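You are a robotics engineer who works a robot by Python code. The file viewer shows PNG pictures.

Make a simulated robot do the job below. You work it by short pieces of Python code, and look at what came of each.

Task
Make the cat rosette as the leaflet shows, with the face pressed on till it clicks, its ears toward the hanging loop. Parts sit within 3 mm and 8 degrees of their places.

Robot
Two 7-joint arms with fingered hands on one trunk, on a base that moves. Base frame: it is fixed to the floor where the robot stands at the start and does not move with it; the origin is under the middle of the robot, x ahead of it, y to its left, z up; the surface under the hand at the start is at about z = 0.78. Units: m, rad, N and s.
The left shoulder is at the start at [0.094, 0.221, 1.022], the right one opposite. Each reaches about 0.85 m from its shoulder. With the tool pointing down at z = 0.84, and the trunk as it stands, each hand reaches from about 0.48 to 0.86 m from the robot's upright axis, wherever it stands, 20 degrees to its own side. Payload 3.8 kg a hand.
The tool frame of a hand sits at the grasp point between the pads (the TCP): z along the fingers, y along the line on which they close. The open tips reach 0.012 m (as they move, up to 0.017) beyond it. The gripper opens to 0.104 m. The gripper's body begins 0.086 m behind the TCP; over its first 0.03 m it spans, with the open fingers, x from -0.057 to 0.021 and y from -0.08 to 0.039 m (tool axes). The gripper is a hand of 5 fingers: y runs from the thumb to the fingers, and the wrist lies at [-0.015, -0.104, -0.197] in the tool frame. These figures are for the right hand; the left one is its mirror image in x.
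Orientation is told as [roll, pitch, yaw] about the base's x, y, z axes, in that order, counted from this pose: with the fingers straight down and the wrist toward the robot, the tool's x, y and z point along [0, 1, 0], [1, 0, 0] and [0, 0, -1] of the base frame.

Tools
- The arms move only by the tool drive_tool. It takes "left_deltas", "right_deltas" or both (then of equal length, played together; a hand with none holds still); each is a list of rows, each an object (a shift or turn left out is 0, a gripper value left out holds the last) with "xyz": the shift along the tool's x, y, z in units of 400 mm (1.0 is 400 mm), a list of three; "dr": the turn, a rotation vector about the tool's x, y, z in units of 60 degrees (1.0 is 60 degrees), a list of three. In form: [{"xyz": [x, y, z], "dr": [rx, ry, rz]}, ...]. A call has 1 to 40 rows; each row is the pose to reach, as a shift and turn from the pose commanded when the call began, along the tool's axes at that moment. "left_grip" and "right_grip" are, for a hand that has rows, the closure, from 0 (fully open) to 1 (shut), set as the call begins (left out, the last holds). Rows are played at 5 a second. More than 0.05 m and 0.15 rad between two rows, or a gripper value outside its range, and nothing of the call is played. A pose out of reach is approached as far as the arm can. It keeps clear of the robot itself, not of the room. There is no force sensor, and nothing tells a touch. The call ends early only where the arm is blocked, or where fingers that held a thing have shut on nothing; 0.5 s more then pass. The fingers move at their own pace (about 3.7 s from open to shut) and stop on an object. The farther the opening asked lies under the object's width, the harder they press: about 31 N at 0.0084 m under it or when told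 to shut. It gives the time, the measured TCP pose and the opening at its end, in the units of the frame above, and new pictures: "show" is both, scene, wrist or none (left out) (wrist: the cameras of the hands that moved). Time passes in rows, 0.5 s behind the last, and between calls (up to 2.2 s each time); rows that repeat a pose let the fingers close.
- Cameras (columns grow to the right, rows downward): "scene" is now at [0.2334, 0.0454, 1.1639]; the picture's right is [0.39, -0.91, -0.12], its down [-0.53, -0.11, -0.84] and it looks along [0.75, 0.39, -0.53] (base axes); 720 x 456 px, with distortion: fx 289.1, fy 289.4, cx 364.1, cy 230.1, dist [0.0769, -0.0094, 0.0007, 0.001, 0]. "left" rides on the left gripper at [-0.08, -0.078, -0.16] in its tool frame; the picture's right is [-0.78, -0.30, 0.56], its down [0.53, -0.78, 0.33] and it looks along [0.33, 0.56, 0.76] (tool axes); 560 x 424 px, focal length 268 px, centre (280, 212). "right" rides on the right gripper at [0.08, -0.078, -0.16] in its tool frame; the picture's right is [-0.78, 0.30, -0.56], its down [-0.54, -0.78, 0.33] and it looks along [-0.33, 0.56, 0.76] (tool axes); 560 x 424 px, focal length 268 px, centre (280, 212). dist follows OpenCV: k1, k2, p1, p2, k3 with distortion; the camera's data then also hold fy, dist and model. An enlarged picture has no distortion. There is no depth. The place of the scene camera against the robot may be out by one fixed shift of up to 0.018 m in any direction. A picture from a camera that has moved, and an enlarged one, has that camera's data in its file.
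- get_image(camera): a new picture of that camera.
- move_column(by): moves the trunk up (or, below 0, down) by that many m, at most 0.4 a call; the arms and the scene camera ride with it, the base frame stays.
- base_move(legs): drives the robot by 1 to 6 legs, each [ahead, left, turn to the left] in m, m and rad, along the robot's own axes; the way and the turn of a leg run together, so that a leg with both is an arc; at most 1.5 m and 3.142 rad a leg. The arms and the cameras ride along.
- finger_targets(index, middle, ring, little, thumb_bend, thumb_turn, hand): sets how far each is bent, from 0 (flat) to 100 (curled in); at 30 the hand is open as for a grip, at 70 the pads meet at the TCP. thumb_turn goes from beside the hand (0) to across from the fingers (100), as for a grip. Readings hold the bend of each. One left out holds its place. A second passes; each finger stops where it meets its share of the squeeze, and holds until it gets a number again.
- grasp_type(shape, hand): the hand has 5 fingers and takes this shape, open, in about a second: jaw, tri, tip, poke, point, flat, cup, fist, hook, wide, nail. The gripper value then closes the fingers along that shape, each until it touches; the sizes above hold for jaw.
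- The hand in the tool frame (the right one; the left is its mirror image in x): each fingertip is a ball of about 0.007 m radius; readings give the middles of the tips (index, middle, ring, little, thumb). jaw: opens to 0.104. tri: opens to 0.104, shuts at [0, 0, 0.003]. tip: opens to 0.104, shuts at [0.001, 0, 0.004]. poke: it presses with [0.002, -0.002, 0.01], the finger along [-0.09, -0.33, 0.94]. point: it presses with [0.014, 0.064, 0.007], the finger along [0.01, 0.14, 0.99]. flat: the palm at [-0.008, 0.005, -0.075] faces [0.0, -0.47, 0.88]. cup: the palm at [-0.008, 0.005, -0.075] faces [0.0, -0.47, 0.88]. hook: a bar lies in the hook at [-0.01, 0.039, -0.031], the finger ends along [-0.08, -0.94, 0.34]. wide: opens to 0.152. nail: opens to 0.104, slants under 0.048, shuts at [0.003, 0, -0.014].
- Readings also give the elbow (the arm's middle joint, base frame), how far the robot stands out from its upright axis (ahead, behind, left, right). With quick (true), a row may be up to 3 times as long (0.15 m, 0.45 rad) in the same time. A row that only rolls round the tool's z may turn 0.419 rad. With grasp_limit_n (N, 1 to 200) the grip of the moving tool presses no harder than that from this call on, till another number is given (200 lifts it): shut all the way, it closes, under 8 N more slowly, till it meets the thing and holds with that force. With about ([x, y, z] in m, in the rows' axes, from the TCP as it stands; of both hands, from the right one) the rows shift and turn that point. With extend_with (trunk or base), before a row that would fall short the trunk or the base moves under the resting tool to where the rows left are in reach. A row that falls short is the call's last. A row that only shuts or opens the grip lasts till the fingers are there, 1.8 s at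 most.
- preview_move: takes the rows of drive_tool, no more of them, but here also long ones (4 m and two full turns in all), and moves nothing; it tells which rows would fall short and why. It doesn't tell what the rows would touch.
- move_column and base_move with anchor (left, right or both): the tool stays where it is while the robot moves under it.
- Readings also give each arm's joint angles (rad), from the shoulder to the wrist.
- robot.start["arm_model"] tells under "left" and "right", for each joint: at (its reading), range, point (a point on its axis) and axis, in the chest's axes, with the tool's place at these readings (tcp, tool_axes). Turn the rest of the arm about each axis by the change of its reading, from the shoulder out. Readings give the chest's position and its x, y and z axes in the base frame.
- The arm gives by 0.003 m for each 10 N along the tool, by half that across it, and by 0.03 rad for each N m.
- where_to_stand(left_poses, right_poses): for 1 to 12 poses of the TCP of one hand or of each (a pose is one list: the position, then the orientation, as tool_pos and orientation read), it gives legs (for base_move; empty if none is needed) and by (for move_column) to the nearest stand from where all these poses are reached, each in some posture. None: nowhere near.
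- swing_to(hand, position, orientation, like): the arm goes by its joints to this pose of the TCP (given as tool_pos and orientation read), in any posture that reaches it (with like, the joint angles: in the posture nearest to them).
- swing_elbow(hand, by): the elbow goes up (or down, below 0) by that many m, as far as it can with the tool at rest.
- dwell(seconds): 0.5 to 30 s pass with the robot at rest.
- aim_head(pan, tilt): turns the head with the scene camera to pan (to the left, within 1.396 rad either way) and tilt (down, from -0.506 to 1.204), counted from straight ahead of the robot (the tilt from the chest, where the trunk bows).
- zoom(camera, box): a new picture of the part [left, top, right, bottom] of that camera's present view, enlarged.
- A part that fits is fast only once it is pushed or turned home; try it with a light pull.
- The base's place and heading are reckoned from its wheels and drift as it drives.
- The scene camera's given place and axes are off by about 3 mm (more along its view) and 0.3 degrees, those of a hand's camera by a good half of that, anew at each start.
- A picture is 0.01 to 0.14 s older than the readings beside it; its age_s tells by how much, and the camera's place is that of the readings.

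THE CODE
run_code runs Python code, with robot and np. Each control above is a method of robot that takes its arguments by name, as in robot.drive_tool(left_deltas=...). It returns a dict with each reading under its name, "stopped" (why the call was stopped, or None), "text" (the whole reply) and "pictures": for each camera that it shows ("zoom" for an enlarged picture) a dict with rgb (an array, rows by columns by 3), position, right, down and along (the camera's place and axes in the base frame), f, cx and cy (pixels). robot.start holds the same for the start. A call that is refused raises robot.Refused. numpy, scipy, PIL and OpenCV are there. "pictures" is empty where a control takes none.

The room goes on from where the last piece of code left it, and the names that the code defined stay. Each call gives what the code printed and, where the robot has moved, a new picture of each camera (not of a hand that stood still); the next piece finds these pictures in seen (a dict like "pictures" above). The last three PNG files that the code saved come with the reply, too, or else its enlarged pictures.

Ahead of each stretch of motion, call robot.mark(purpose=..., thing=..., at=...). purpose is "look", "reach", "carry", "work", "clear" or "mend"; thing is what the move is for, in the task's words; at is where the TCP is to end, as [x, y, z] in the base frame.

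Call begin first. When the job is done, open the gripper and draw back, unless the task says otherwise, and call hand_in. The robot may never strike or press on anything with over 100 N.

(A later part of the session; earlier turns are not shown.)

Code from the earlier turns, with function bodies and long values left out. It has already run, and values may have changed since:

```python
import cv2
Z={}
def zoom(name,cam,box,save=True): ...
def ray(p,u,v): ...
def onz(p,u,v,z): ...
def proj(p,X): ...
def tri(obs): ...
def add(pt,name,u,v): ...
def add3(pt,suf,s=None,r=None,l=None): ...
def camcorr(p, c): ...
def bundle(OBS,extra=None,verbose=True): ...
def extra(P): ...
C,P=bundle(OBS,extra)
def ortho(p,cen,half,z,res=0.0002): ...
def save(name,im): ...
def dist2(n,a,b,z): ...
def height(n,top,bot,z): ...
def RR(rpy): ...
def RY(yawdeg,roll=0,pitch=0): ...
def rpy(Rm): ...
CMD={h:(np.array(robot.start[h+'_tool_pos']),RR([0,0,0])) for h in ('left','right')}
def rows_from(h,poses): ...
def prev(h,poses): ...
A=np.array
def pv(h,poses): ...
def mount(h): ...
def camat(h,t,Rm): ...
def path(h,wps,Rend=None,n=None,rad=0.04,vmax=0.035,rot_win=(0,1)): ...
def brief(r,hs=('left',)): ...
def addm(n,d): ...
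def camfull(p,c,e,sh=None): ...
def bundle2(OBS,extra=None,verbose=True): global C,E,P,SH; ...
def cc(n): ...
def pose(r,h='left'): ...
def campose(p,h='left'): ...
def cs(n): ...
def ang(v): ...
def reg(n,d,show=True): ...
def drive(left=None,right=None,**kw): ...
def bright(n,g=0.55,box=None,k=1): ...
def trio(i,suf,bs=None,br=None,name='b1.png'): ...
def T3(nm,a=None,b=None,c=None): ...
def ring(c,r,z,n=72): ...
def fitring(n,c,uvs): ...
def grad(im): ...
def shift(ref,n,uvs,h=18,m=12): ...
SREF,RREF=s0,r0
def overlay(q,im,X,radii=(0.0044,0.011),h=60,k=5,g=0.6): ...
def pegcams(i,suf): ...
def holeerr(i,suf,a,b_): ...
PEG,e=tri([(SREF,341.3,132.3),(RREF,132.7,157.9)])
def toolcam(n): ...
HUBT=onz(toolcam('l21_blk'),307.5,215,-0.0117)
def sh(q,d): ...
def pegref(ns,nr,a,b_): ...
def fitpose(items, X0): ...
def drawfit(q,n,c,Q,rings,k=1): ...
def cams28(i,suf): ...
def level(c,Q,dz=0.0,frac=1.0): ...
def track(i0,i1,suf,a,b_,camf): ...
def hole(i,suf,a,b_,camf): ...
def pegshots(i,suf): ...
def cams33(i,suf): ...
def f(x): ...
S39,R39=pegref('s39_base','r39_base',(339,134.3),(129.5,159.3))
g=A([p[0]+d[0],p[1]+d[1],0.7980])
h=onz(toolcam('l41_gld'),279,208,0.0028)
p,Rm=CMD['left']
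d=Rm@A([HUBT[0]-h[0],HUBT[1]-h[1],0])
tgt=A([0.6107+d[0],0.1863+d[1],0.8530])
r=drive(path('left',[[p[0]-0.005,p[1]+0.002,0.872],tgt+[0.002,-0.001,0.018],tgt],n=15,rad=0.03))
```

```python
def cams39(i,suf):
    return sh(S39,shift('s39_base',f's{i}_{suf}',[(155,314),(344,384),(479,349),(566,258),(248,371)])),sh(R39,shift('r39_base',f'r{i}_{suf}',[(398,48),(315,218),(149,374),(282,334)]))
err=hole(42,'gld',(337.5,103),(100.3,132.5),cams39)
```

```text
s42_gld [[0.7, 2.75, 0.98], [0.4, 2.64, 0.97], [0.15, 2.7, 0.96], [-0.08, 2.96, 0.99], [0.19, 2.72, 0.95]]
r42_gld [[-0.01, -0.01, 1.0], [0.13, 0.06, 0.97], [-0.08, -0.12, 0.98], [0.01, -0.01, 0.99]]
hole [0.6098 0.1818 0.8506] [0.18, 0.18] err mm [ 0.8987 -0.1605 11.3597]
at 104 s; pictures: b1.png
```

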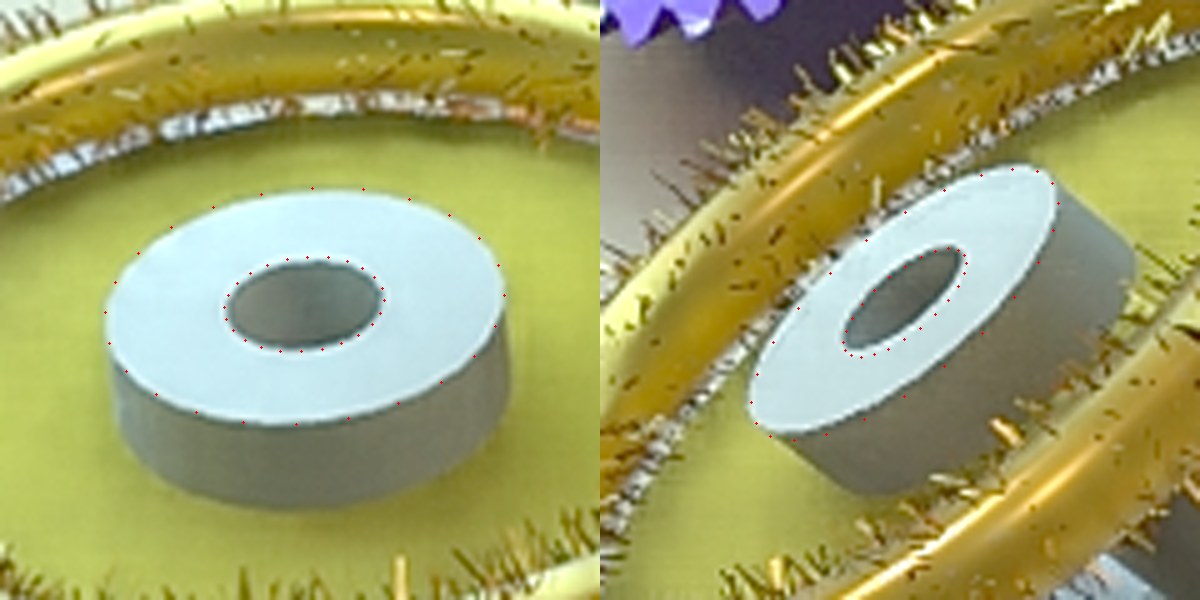

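```python
p,Rm=CMD['left'];d=A([-0.0007,0.0001,0])
r=drive([(p+d+[0,0,-z],Rm) for z in (0.001,0.003,0.006,0.009,0.012,0.0135)])
pegshots(43,'gld')
trio(43,'gld',[130,20,580,330],[0,30,340,330])
```

```text
t 105.0 stopped None chest [0.0551, -0.0006, 1.0339] base [-0.0029, 0.0022, 0.003]
left pos [0.6084, 0.1834, 0.8428] cmd [0.6088 0.1824 0.8395] ori [  0.      -0.2292 -25.0956] cmd [  0.   0. -25.] w 0.0673
  bend [45.0, 44.0, 97.0, 98.0, 43.0, 99.0] tips [[-0.0084, 0.0405, 0.0041], [0.0093, 0.0406, 0.0043], [0.0246, -0.0059, -0.0592], [0.0376, -0.0078, -0.0649], [-0.0003, -0.043, 0.002]] q [1.216, 0.824, -0.696, 1.826, 1.035, -1.375, 0.272]
!! left joints allow a turn about the tool's z of [2.094, -3.142]
(array([0.6089, 0.1815, 0.8415]), array([ -0.0037,  -0.1752, -25.1925]))
at 105 s; pictures: scene, left, b1.png
```

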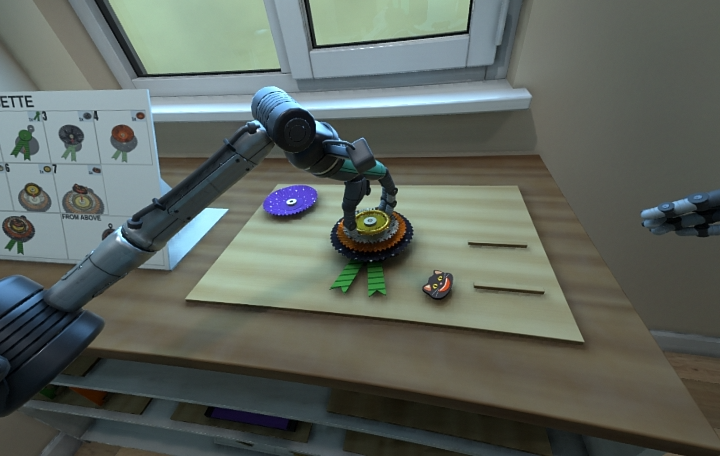

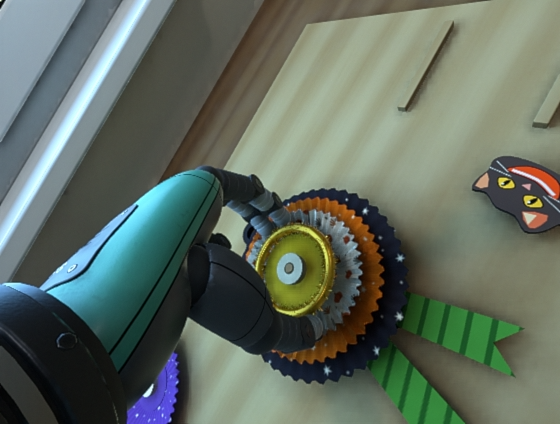

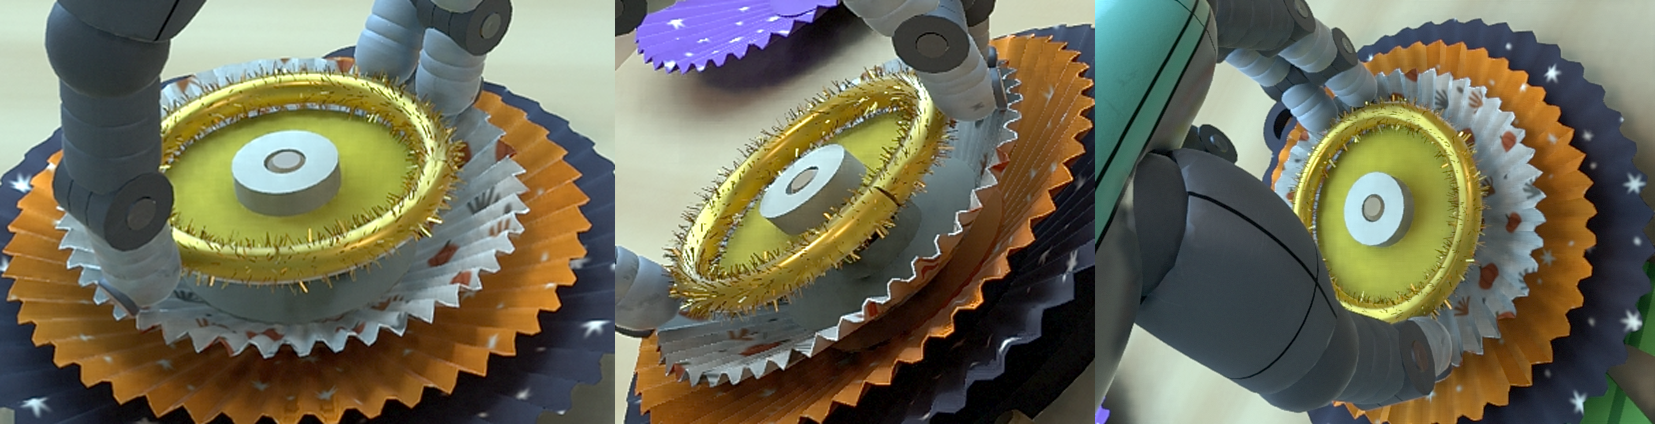

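```python
p,Rm=CMD['left']
robot.mark(purpose='clear',thing='gold ring',at=[float(p[0]),float(p[1]),0.875])
r=drive([(p+[0,0,0.002],Rm),(p+[0,0,0.003],Rm),(p+[0,0,0.0035],Rm)],left_grip=0.2)
pegshots(44,'gld')
trio(44,'gld',[130,20,580,330],[0,30,340,330])
for y in (72,60,50,40,-18,-108):
    rp=robot.preview_move(left_deltas=rows_from('left',[(p+[0,0,0.04],Rm),(A([0.53,0.055,0.87]),RY(y)),(A([0.53,0.055,0.80]),RY(y))]));print(y,rp['text'].split('\n')[0])
for y in (-84,6):
    rp=robot.preview_move(left_deltas=rows_from('left',[(p+[0,0,0.04],RY(y)),(p,RY(y))]));print('peg',y,rp['text'].split('\n')[0])
for y in (72,65):
    rp=robot.preview_move(right_deltas=rows_from('right',[(A([0.53,0.0,0.87]),RY(y)),(A([0.53,0.0,0.80]),RY(y))]));print('right',y,rp['text'].split('\n')[0])
print(robot.where_to_stand(left_poses=[[0.53,0.055,0.80,0,0,1.26],[0.53,0.055,0.87,0,0,1.26],[0.609,0.182,0.84,0,0,0.11]])['text'])
```

```text
t 106.1 stopped None chest [0.0556, 0.0, 1.0341] base [-0.0029, 0.0022, 0.003]
left pos [0.6073, 0.1825, 0.8441] cmd [0.6088 0.1824 0.843 ] ori [  0.      -0.1146 -25.0956] cmd [  0.   0. -25.] w 0.0819
  bend [38.0, 39.0, 96.0, 97.0, 39.0, 99.0] tips [[-0.0076, 0.048, 0.004], [0.0089, 0.048, 0.0039], [0.0255, -0.0059, -0.0575], [0.0372, -0.0077, -0.0627], [0.0002, -0.0496, 0.0027]] q [1.222, 0.822, -0.695, 1.829, 1.037, -1.384, 0.274]
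!! left joints allow a turn about the tool's z of [2.094, -3.142]
(array([0.6091, 0.181 , 0.8439]), array([  0.0064,  -0.1002, -25.2398]))
72 every row is in reach
60 every row is in reach
50 every row is in reach
40 every row is in reach
-18 every row is in reach
-108 every row is in reach
peg -84 every row is in reach
peg 6 every row is in reach
right 72 right hand would fall short: row 1, 2 (row 1: joint 7 at its end (1 is at the shoulder); short by 0.132 m and 0.873 rad; another posture of the arm reaches the last pose; with extend_with the robot looks for a place from which the rows are in reach)
right 65 right hand would fall short: row 1, 2 (row 1: joint 7 at its end (1 is at the shoulder); short by 0.101 m and 0.628 rad; another posture of the arm reaches the last pose; with extend_with the robot looks for a place from which the rows are in reach)
legs: []
by: 0.0
at 106 s; pictures: scene, left, b1.png
```

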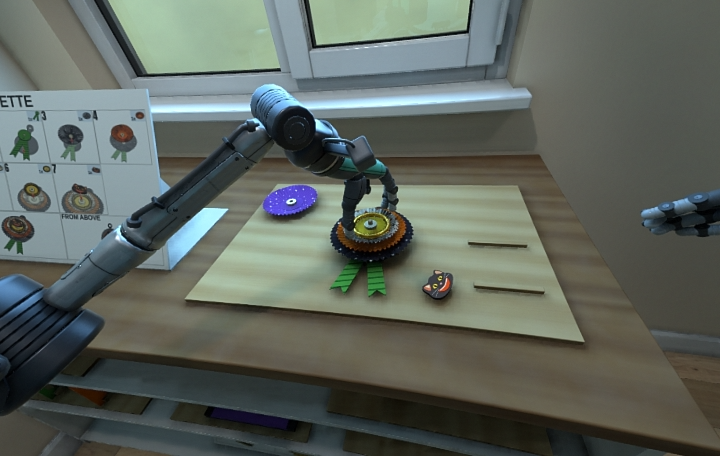

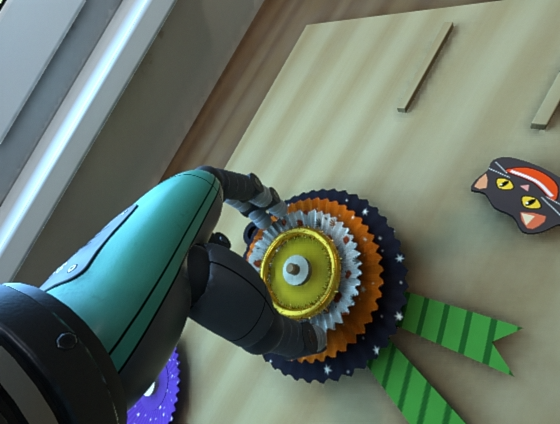

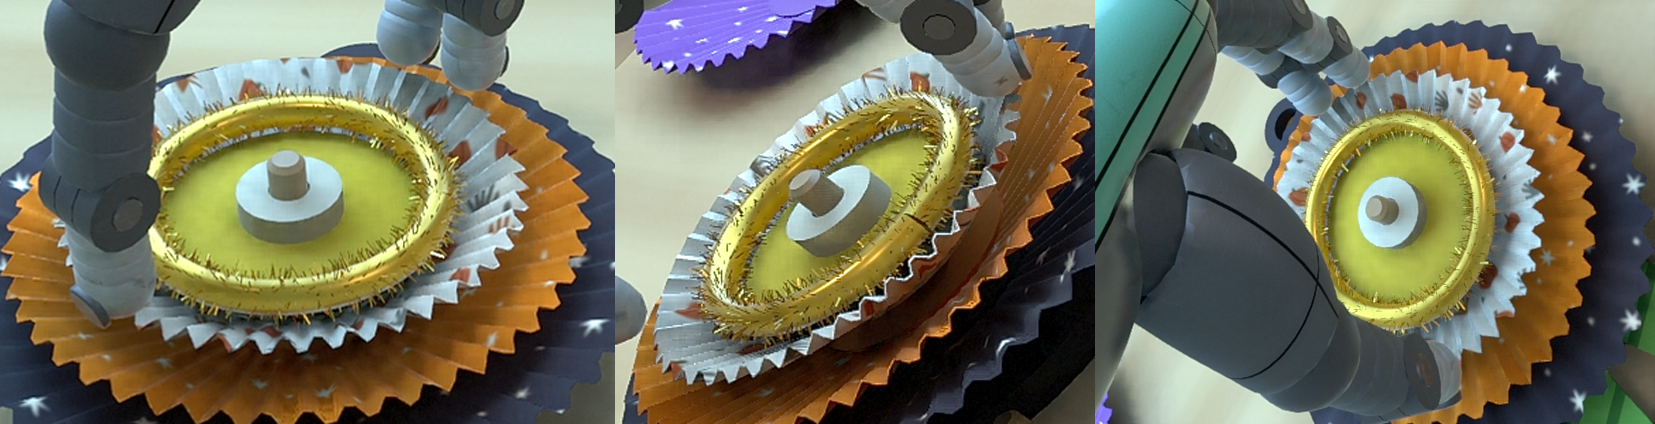

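```python
acc=[]
for k in range(6): acc.append(zoom('r44_cat','right',[90,232,156,282])['rgb'].astype(float))
im=np.mean(acc,0)
save('b1.png',cv2.resize((np.clip(im/70,0,1)**0.7*255).astype(np.uint8)[40:424,100:520],None,fx=2.5,fy=2.5,interpolation=cv2.INTER_CUBIC))
zoom('s44_cat','scene',[403,258,473,310])
zoom('s44_leaf','scene',[85,215,145,260])
save('b2.png',Z['s44_cat']['rgb']);save('b3.png',bright('s44_leaf',0.7,box=[200,0,520,456],k=2))
```

```text
at 106 s; pictures: b1.png, b2.png, b3.png
```

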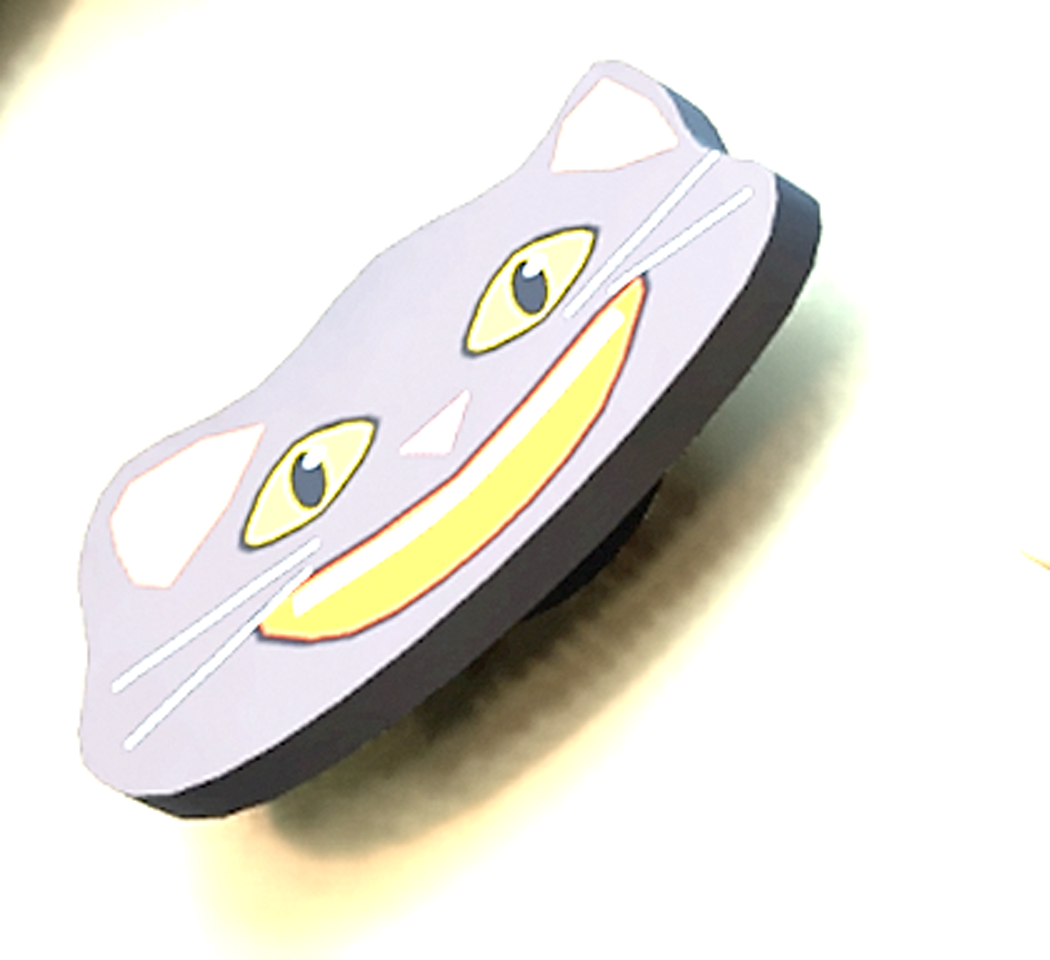

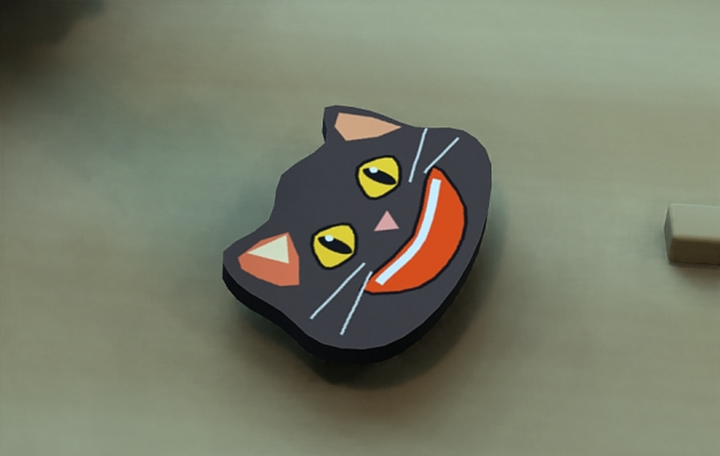

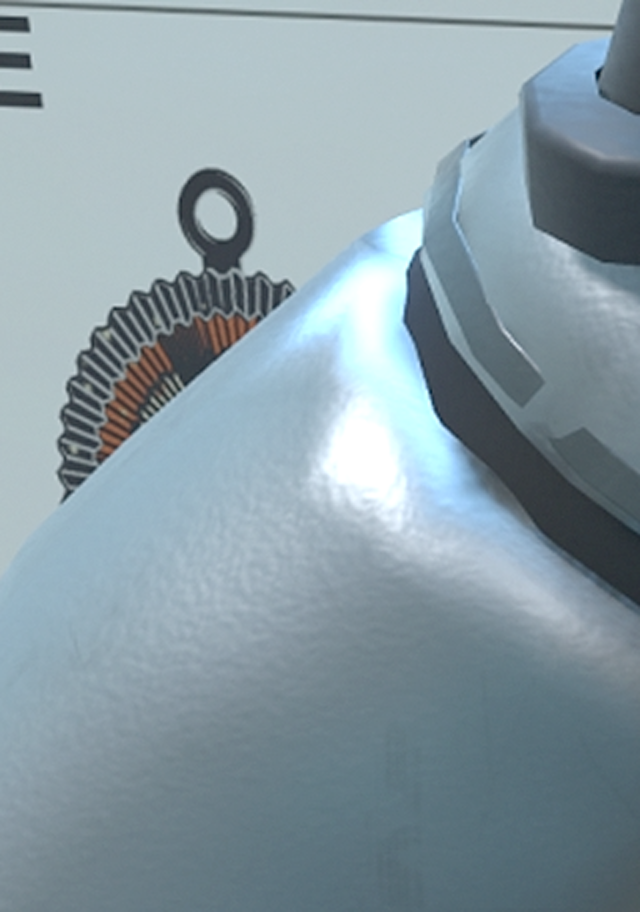

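```python
def face_ortho(q,rgb,o,a,z,half=0.032,res=0.0001):
    n=int(round(2*half/res));up=A([np.cos(a),np.sin(a),0]);rt=A([np.sin(a),-np.cos(a),0])
    ii,jj=np.meshgrid(np.arange(n),np.arange(n),indexing='ij')
    X=A([o[0],o[1],z])+((half-ii*res)[...,None]*up+(jj*res-half)[...,None]*rt)
    uv=proj(q,X.reshape(-1,3)).reshape(n,n,2).astype(np.float32)
    im=cv2.remap(rgb,uv[...,0],uv[...,1],cv2.INTER_CUBIC)
    im[n//2,::6]=(255,0,0);im[::6,n//2]=(255,0,0)
    return im
a0=np.radians(72.2)
rr=sh(reg('r4_cat',{'nose':(276,211),'earL':(201.5,213),'wh1':(400,116.5),'wh4':(153,337)}),shift('r4_cat','r44_cat',[(276,211),(225,232),(315,155)],h=30))
st=(np.clip((im-5)/30,0,1)*255).astype(np.uint8)
FO=face_ortho(cc('r_cat'),Z['r_cat']['rgb'],P['nose'],a0,P['nose'][2])
save('b1.png',np.hstack([FO,face_ortho(rr,st,P['nose'],a0,0.788)]))
lf=Z['leaf3']['rgb']
save('b2.png',cv2.resize(bright('leaf3',0.7)[160:380,390:540],None,fx=5,fy=5,interpolation=cv2.INTER_CUBIC))
print('plate th',height('r4_cat',(320,261),(331,271),0.800),height('s_cat',(365,361),(365,377),0.800))
```

```text
r4_cat res [[-0.1, -0.1], [-0.5, 0.0], [-0.1, 0.8], [-0.2, 0.5]]
r44_cat [[-1.2, 0.86, 0.99], [-1.19, 0.89, 0.99], [-1.18, 0.9, 0.99]]
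plate th 2.6000000000000467 3.8000000000000256
at 106 s; pictures: b1.png, b2.png
```

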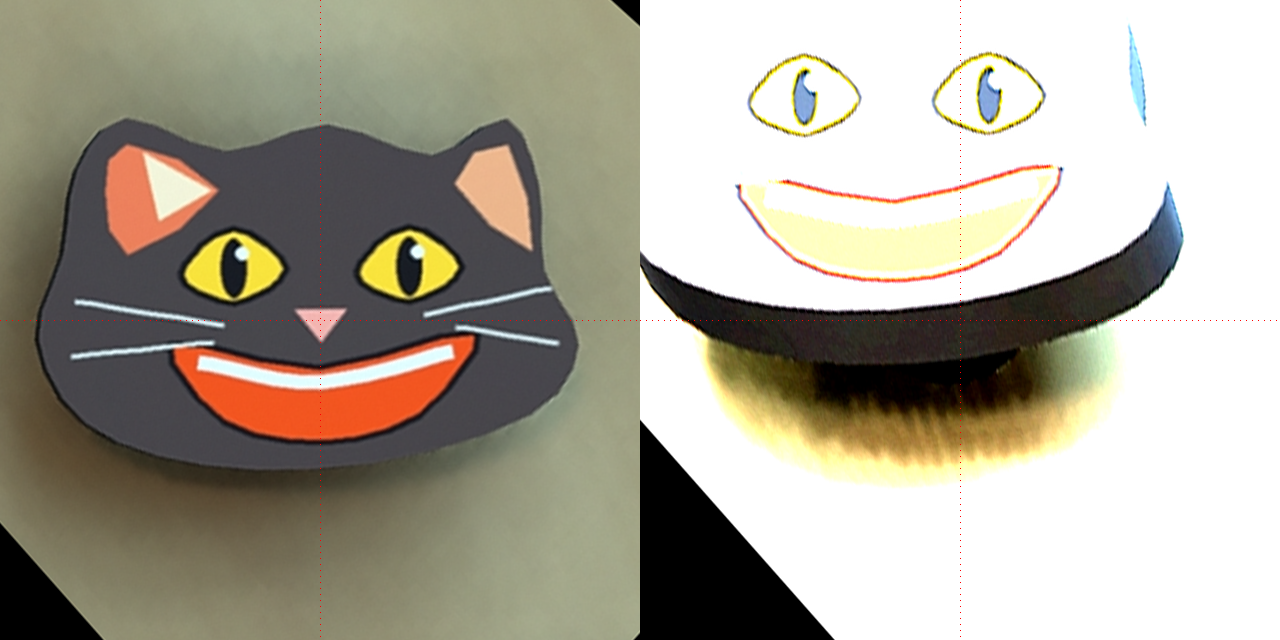

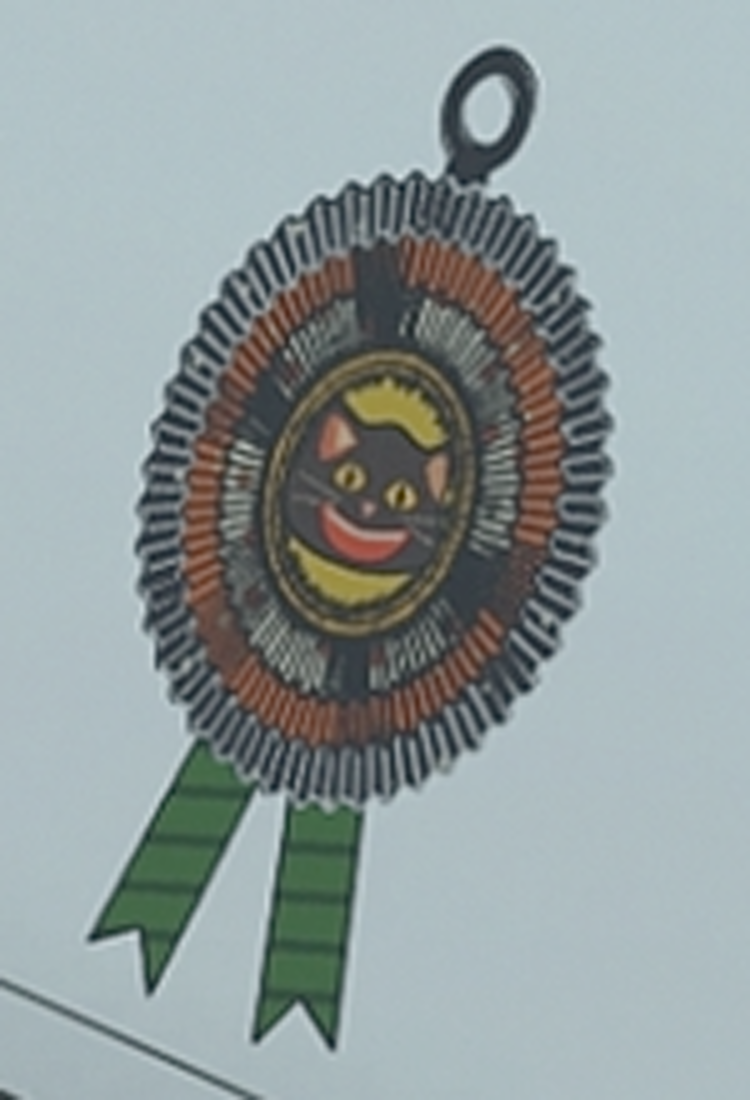

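```python
a0=np.radians(72.4);up=A([np.cos(a0),np.sin(a0),0]);rt=A([np.sin(a0),-np.cos(a0),0])
gc=P['nose']+rt*0.0005+up*0.002
p,Rm=CMD['left'];g=A([gc[0],gc[1],0.826])
pl=path('left',[[p[0],p[1],0.885],[g[0],g[1],0.875],g],RY(72.4),n=26,rad=0.025,rot_win=(0.04,0.95))
t=pv('left',pl+[(g+[0,0,-0.027],RY(72.4))]);print(t)
assert t.startswith('every')
robot.mark(purpose='reach',thing='cat face',at=[float(g[0]),float(g[1]),0.8015])
r=drive(pl,left_grip=0.54,grasp_limit_n=7)
zoom('l45_cat','left',[240,205,360,325]);print(campose(Z['l45_cat']))
zoom('r45_cat','right',[70,205,166,290])
zoom('s45_cat','scene',[395,245,485,310])
```

```text
every row is in reach
t 112.6 stopped None chest [0.0553, -0.0001, 1.0343] base [-0.0029, 0.0022, 0.003]
left pos [0.5301, 0.0537, 0.827] cmd [0.5318 0.0539 0.826 ] ori [ 0.1146 -0.2292 72.1354] cmd [ 0.   0.  72.4] w 0.0472
  bend [52.0, 51.0, 95.0, 96.0, 52.0, 100.0] tips [[-0.0094, 0.0308, 0.0043], [0.0094, 0.0318, 0.0042], [0.0255, -0.0071, -0.055], [0.0363, -0.0083, -0.0618], [-0.0002, -0.0315, 0.0027]] q [2.159, 0.232, -1.883, 1.625, 1.497, -1.871, 2.564]
!! left joints allow a turn about the tool's z of [5.236, -0.698]
(array([0.5311, 0.0553, 0.8255]), array([ 0.0268, -0.1708, 72.0488]))
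at 113 s; pictures: scene, left, 452_zoom.png, 453_zoom.png, 454_zoom.png
```

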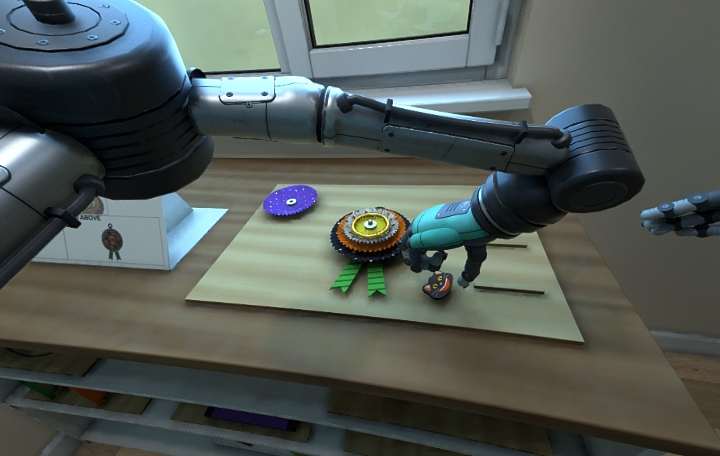

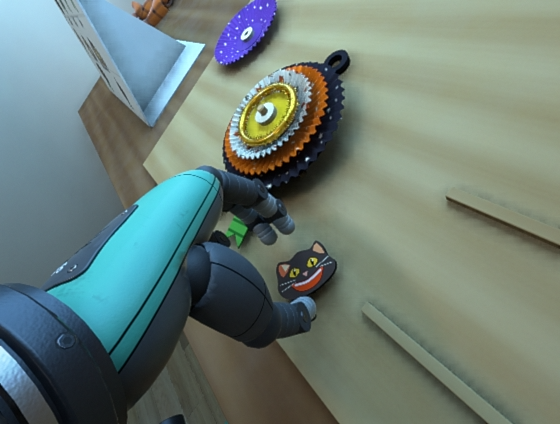

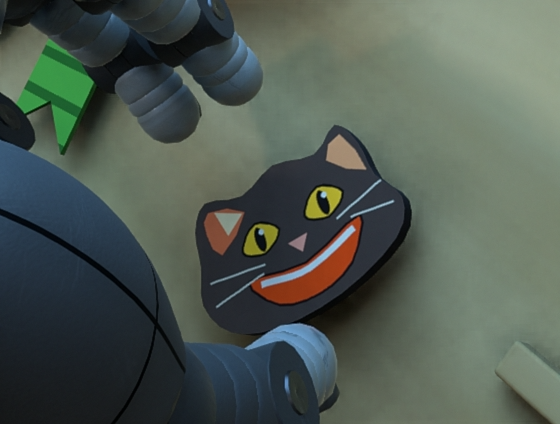

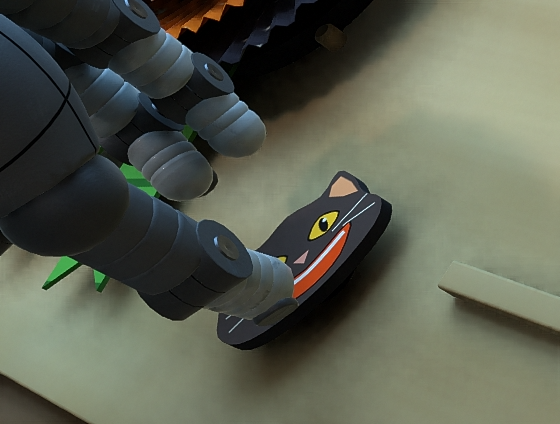

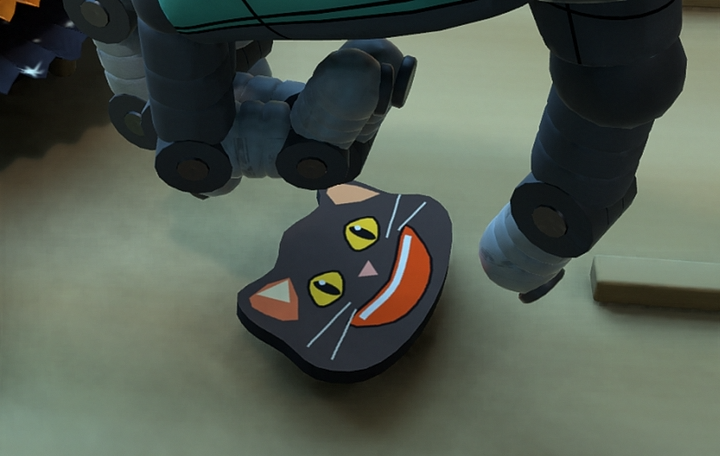

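```python
s=reg('s45_cat',{'nose':(368,270),'wh1':(425,202),'wh4':(333,359),'earL':(288,280)});rr=reg('r45_cat',{'nose':(301.5,258),'wh1':(375,202)});l=reg('l45_cat',{'nose':(298.5,242),'wh1':(393.5,201.5),'wh4':(217,307),'earL':(239.5,213.5)})
p,Rm=CMD['left']
for nm,ob in (('thumb',[(s,513,260),(rr,263,287),(l,303,358)]),('index',[(rr,238,129),(l,233,76)]),('mid',[(rr,183,172),(l,168,112)])):
    X,e=tri(ob);v=(X-P['nose'])*1000;print(nm,round(v@rt,1),round(v@up,1),round(v[2],1),e)
print('nose in tool',onz(toolcam('l45_cat'),298.5,242,0.8263-0.800))
zoom('r45_base','right',[80,148,175,230])
zoom('s45_base','scene',[335,198,412,272])
zoom('l45_base','left',[205,40,365,200])
```

```text
s45_cat res [[0.8, 0.5], [0.2, 0.6], [1.7, 0.5], [1.1, 0.5]]
r45_cat res [[-2.0, -2.5], [-1.6, -2.2]]
l45_cat res [[-8.6, -9.9], [-9.3, -9.0], [-7.1, -9.8], [-9.4, -9.3]]
thumb 0.4 -28.2 20.6 [0.68, 0.63, 0.77]
index 10.4 30.1 24.1 [0.26, 0.26]
mid -7.5 31.7 23.9 [0.2, 0.2]
nose in tool [0.0008 0.0001 0.0263]
at 113 s; pictures: 456_zoom.png, 457_zoom.png, 458_zoom.png
```

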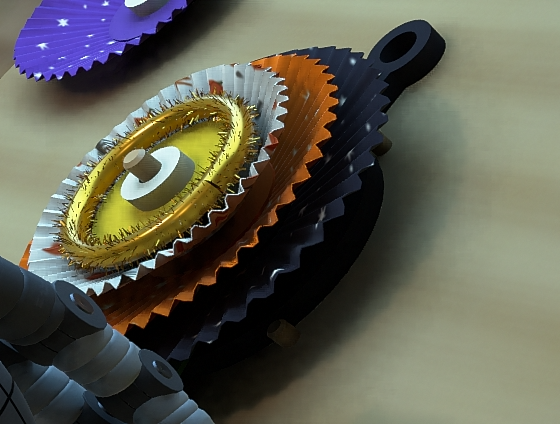

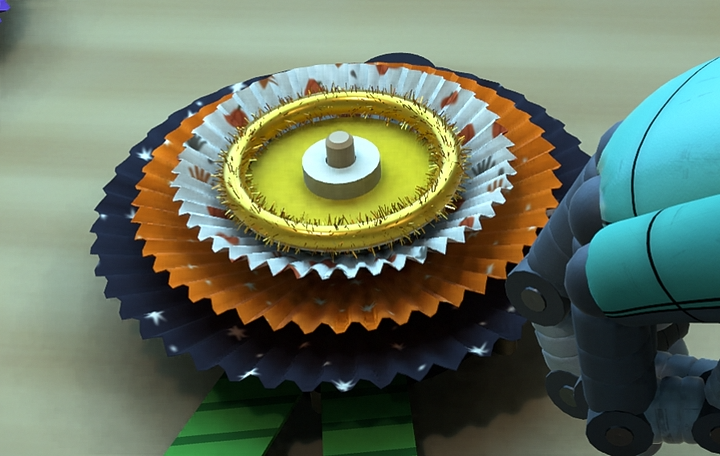

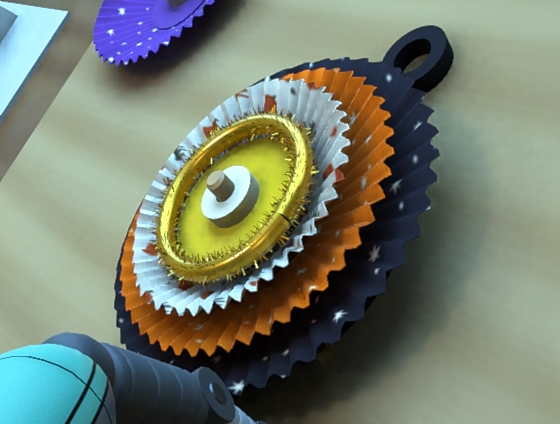

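```python
S45,R45=pegref('s45_base','r45_base',(338.7,137),(129.7,157.3))
print('gold hub top',tri([(S45,341.3,160),(R45,151,173.7)]),PEG)
p,Rm=CMD['left']
g=A([p[0],p[1],0.8010])+up*0.0003
r=drive(path('left',[g],n=5))
if not r['stopped']:
    r=drive([CMD['left']],left_grip=0.9,grasp_limit_n=6)
zoom('l46_cat','left',[225,200,345,320]);print(campose(Z['l46_cat']))
zoom('r46_cat','right',[70,205,166,290])
zoom('s46_cat','scene',[395,245,485,310])
trio(46,'cat',[150,100,600,440],[130,90,460,400])
```

```text
gold hub top (array([0.6089, 0.1818, 0.8313]), [0.07, 0.07]) [0.6089 0.1819 0.8393]
t 113.8 stopped None chest [0.0556, -0.0001, 1.0341] base [-0.0029, 0.0022, 0.003]
left pos [0.5298, 0.0545, 0.8008] cmd [0.5319 0.0542 0.801 ] ori [ 0.1146 -0.2292 72.1354] cmd [ 0.   0.  72.4] w 0.0472
  bend [52.0, 51.0, 95.0, 96.0, 52.0, 100.0] tips [[-0.0094, 0.0308, 0.0043], [0.0094, 0.0318, 0.0042], [0.0255, -0.0071, -0.055], [0.0363, -0.0083, -0.0618], [-0.0002, -0.0315, 0.0027]] q [2.169, 0.204, -1.965, 1.623, 1.52, -1.792, 2.588]
!! left joints allow a turn about the tool's z of [5.236, -0.873]
t 115.1 stopped None chest [0.0556, 0.0, 1.0341] base [-0.0029, 0.0022, 0.003]
left pos [0.5298, 0.0546, 0.801] cmd [0.5319 0.0542 0.801 ] ori [ 0.1146 -0.2292 72.1354] cmd [ 0.   0.  72.4] w 0.0252
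  bend [60.0, 60.0, 98.0, 99.0, 59.0, 100.0] tips [[-0.0078, 0.0197, 0.0041], [0.0094, 0.0203, 0.0038], [0.0248, -0.0075, -0.0603], [0.0359, -0.0087, -0.0661], [0.0001, -0.0218, 0.0026]] q [2.169, 0.204, -1.965, 1.623, 1.52, -1.792, 2.588]
!! left joints allow a turn about the tool's z of [5.236, -0.873]
(array([0.5303, 0.056 , 0.8001]), array([-0.0954, -0.2307, 72.1009]))
at 115 s; pictures: scene, left, b2.png, b1.png
```

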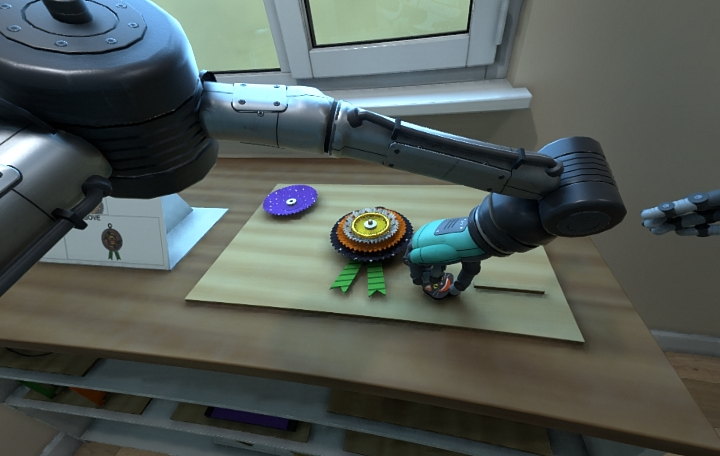

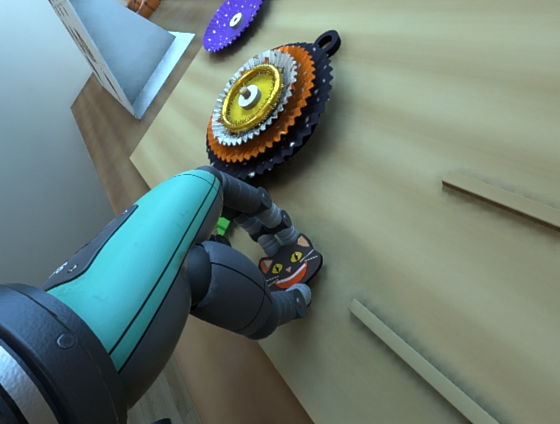

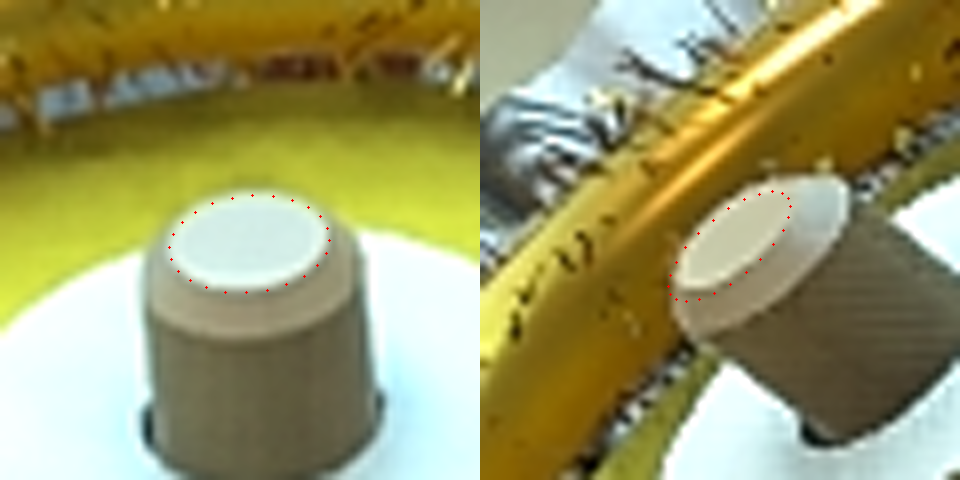

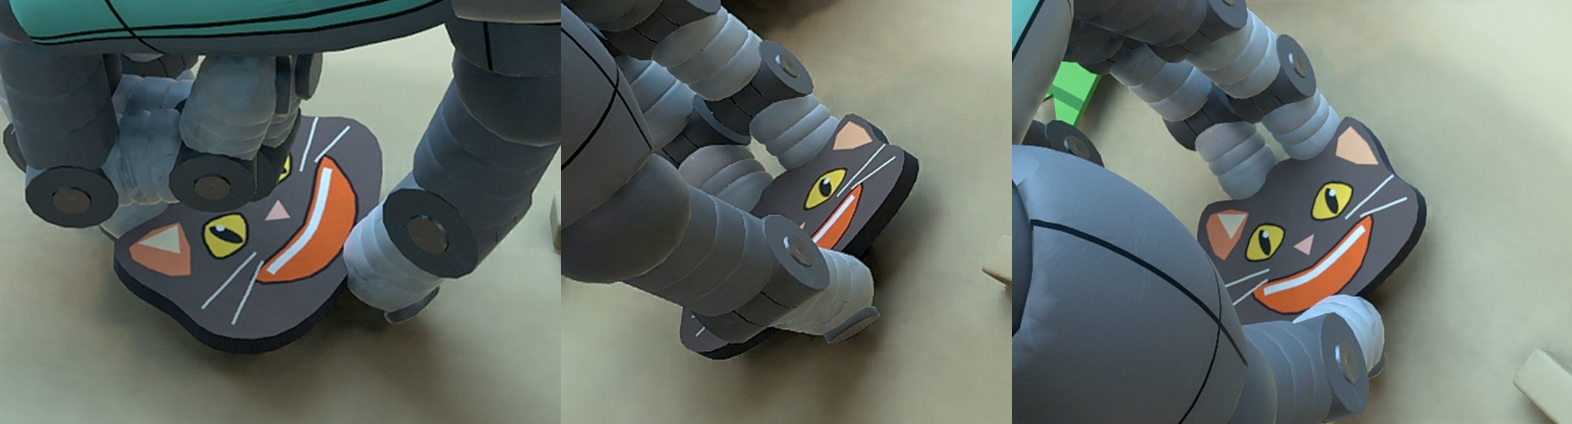

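```python
S45,R45=pegref('s45_base','r45_base',(338.7,136.6),(130.2,156.4))
lp=onz(R45,398.5,46,P['loop'][2]);print('loop dir',ang(lp-PEG),'before',ang(onz(RREF,398.5,46.7,P['loop'][2])-PEG))
l=cc('l45_base');print('left cam',ang(onz(l,411,55,P['loop'][2])-onz(l,213.5,179,PEG[2])))
lf=np.mean([zoom('s46_leaf','scene',[85,215,145,260])['rgb'].astype(float) for k in range(3)],0)
save('b1.png',cv2.resize((np.clip((lf/255)**0.7*1.2,0,1)*255).astype(np.uint8)[70:370,220:410],None,fx=4,fy=4,interpolation=cv2.INTER_CUBIC))
```

```text
loop dir 6.501387952833358 before 7.800847667165683
left cam 7.935278217913124
at 115 s; pictures: b2.png, b1.png
```

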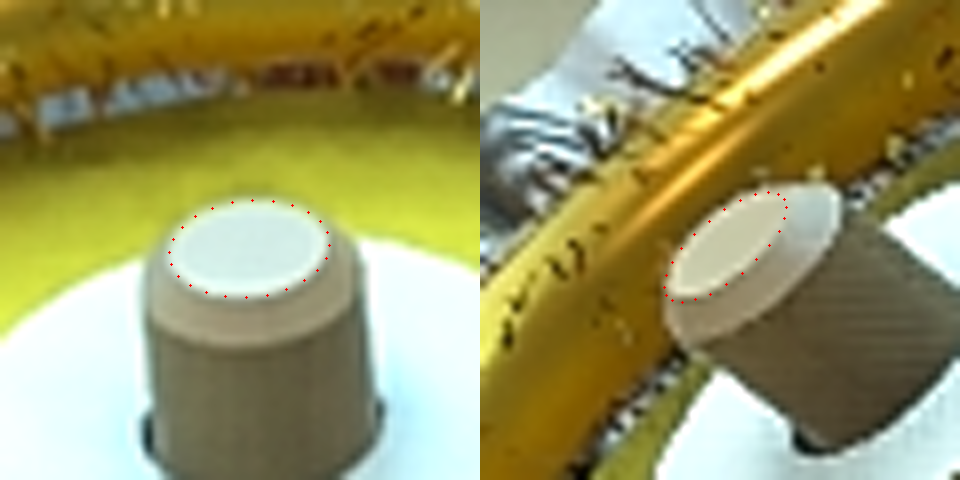

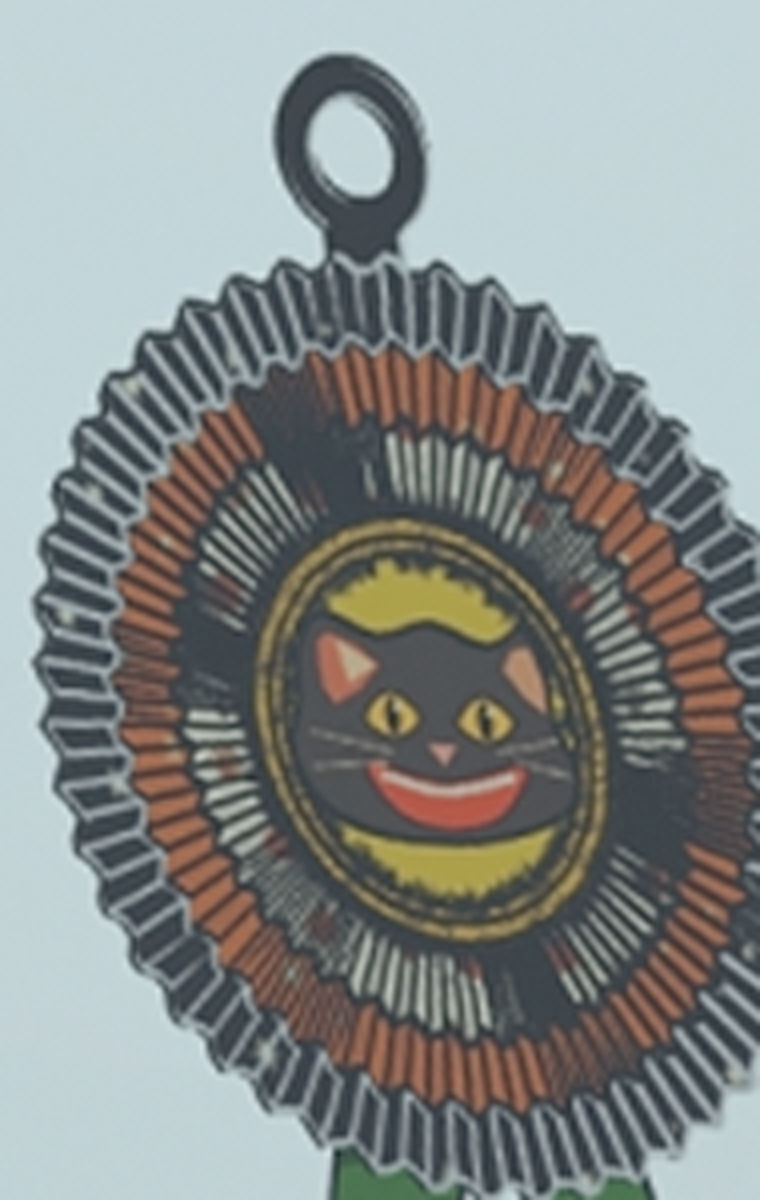

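```python
tc=toolcam('l46_cat')
FE={'nose':(0,0),'wh1':None,'earL':None}
n_=onz(tc,1305-1012,244,0.0005);w1=onz(tc,1406-1012,198,0.0005);eL=onz(tc,1243-1012,213,0.0005)
def fc(X): v=X-P['nose'];return A([v@rt,v@up])
print(n_,w1-n_,eL-n_,fc(P['wh1']),fc(P['earL']))
v=w1-eL;u=fc(P['wh1'])-fc(P['earL']);rot=ang([-v[0],v[1]])-ang(u);print('face turned in hand',rot)
assert abs(rot)<6
Rn=RY(7.0-rot)
hs=n_+A([0.0014,0.0030,0]);hs[2]=0
tgt=A([PEG[0]+0.0004,PEG[1]+0.0013,0.858])-Rn@hs;print(tgt)
p,Rm=CMD['left']
pl=path('left',[[p[0],p[1],0.876],tgt+[-0.001,-0.002,0.018],tgt],Rn,n=22,rad=0.03,rot_win=(0.1,0.9))
t=pv('left',pl+[(tgt+[0,0,-0.03],Rn)]);print(t);assert t.startswith('every')
robot.mark(purpose='carry',thing='cat face',at=[float(tgt[0]),float(tgt[1]),0.844])
r=drive(pl)
def catshots(i):
    zoom(f'l{i}_cat','left',[225,200,345,320]);print(campose(Z[f'l{i}_cat']))
    zoom(f'r{i}_cat','right',[80,148,175,230])
    zoom(f's{i}_cat','scene',[335,198,412,272])
catshots(47)
```

```text
[ 0.0004 -0.0012  0.0005] [-0.0236 -0.0023  0.    ] [0.0115 0.0133 0.    ] [ 0.0238 -0.0024] [-0.011  0.013]
face turned in hand -0.09895433689868227
[0.6077 0.1812 0.858 ]
every row is in reach
t 119.9 stopped None chest [0.0574, 0.0002, 1.0311] base [-0.0029, 0.0022, 0.003]
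left pos [0.6068, 0.1808, 0.8598] cmd [0.6077 0.1812 0.858 ] ori [0.1719 0.     7.2193] cmd [0.    0.    7.099] w 0.0258
  bend [60.0, 60.0, 100.0, 100.0, 59.0, 100.0] tips [[-0.0083, 0.0195, 0.004], [0.0094, 0.0203, 0.0038], [0.0247, -0.0046, -0.0657], [0.0365, -0.0051, -0.07], [0.0001, -0.0218, 0.0026]] q [2.358, 0.867, -2.037, 1.897, 1.218, -1.129, 1.253]
!! left joints allow a turn about the tool's z of [2.793, -2.443]
(array([0.607 , 0.1818, 0.8601]), array([0.1938, 0.0262, 7.0875]))
at 120 s; pictures: scene, left, 470_zoom.png, 471_zoom.png, 472_zoom.png
```

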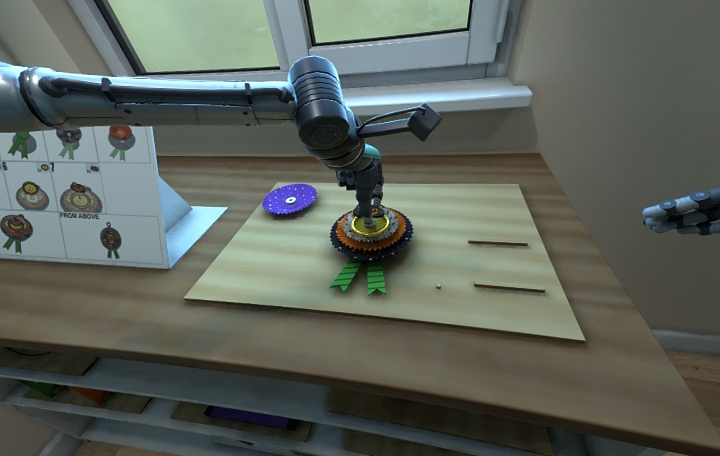

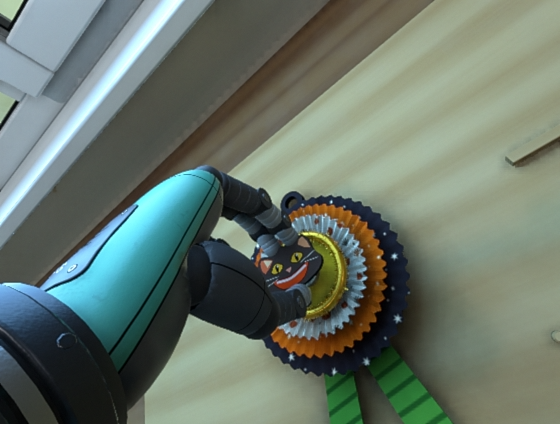

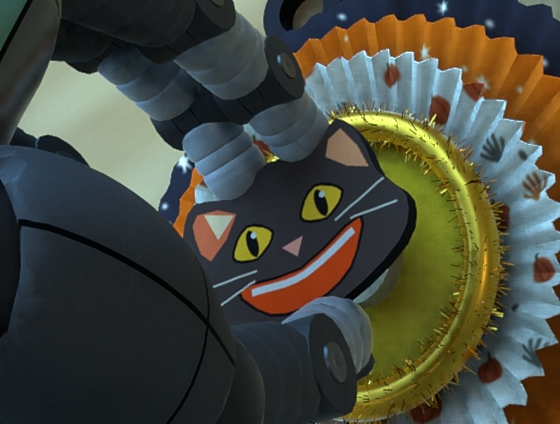

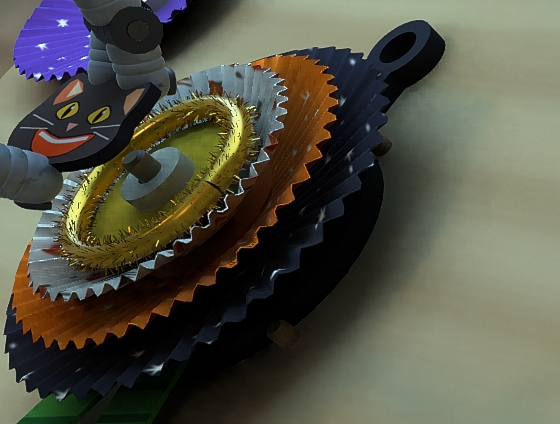

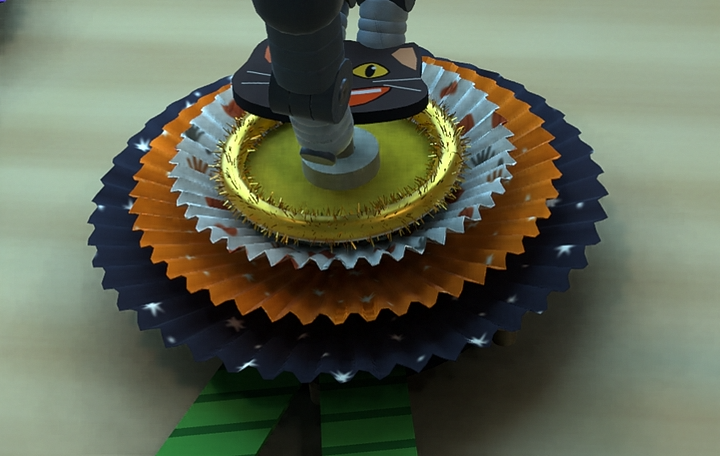

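```python
zoom('r47_stud','right',[70,205,166,290])
zoom('s47_stud','scene',[395,245,485,310])
save('b1.png',np.hstack([Z['s47_stud']['rgb'][:424],Z['r47_stud']['rgb']]))
save('b2.png',bright('r47_cat',0.55,box=[0,50,200,220],k=5))
save('b3.png',bright('s47_cat',0.55,box=[215,20,455,200],k=5))
```

```text
at 120 s; pictures: b1.png, b2.png, b3.png
```

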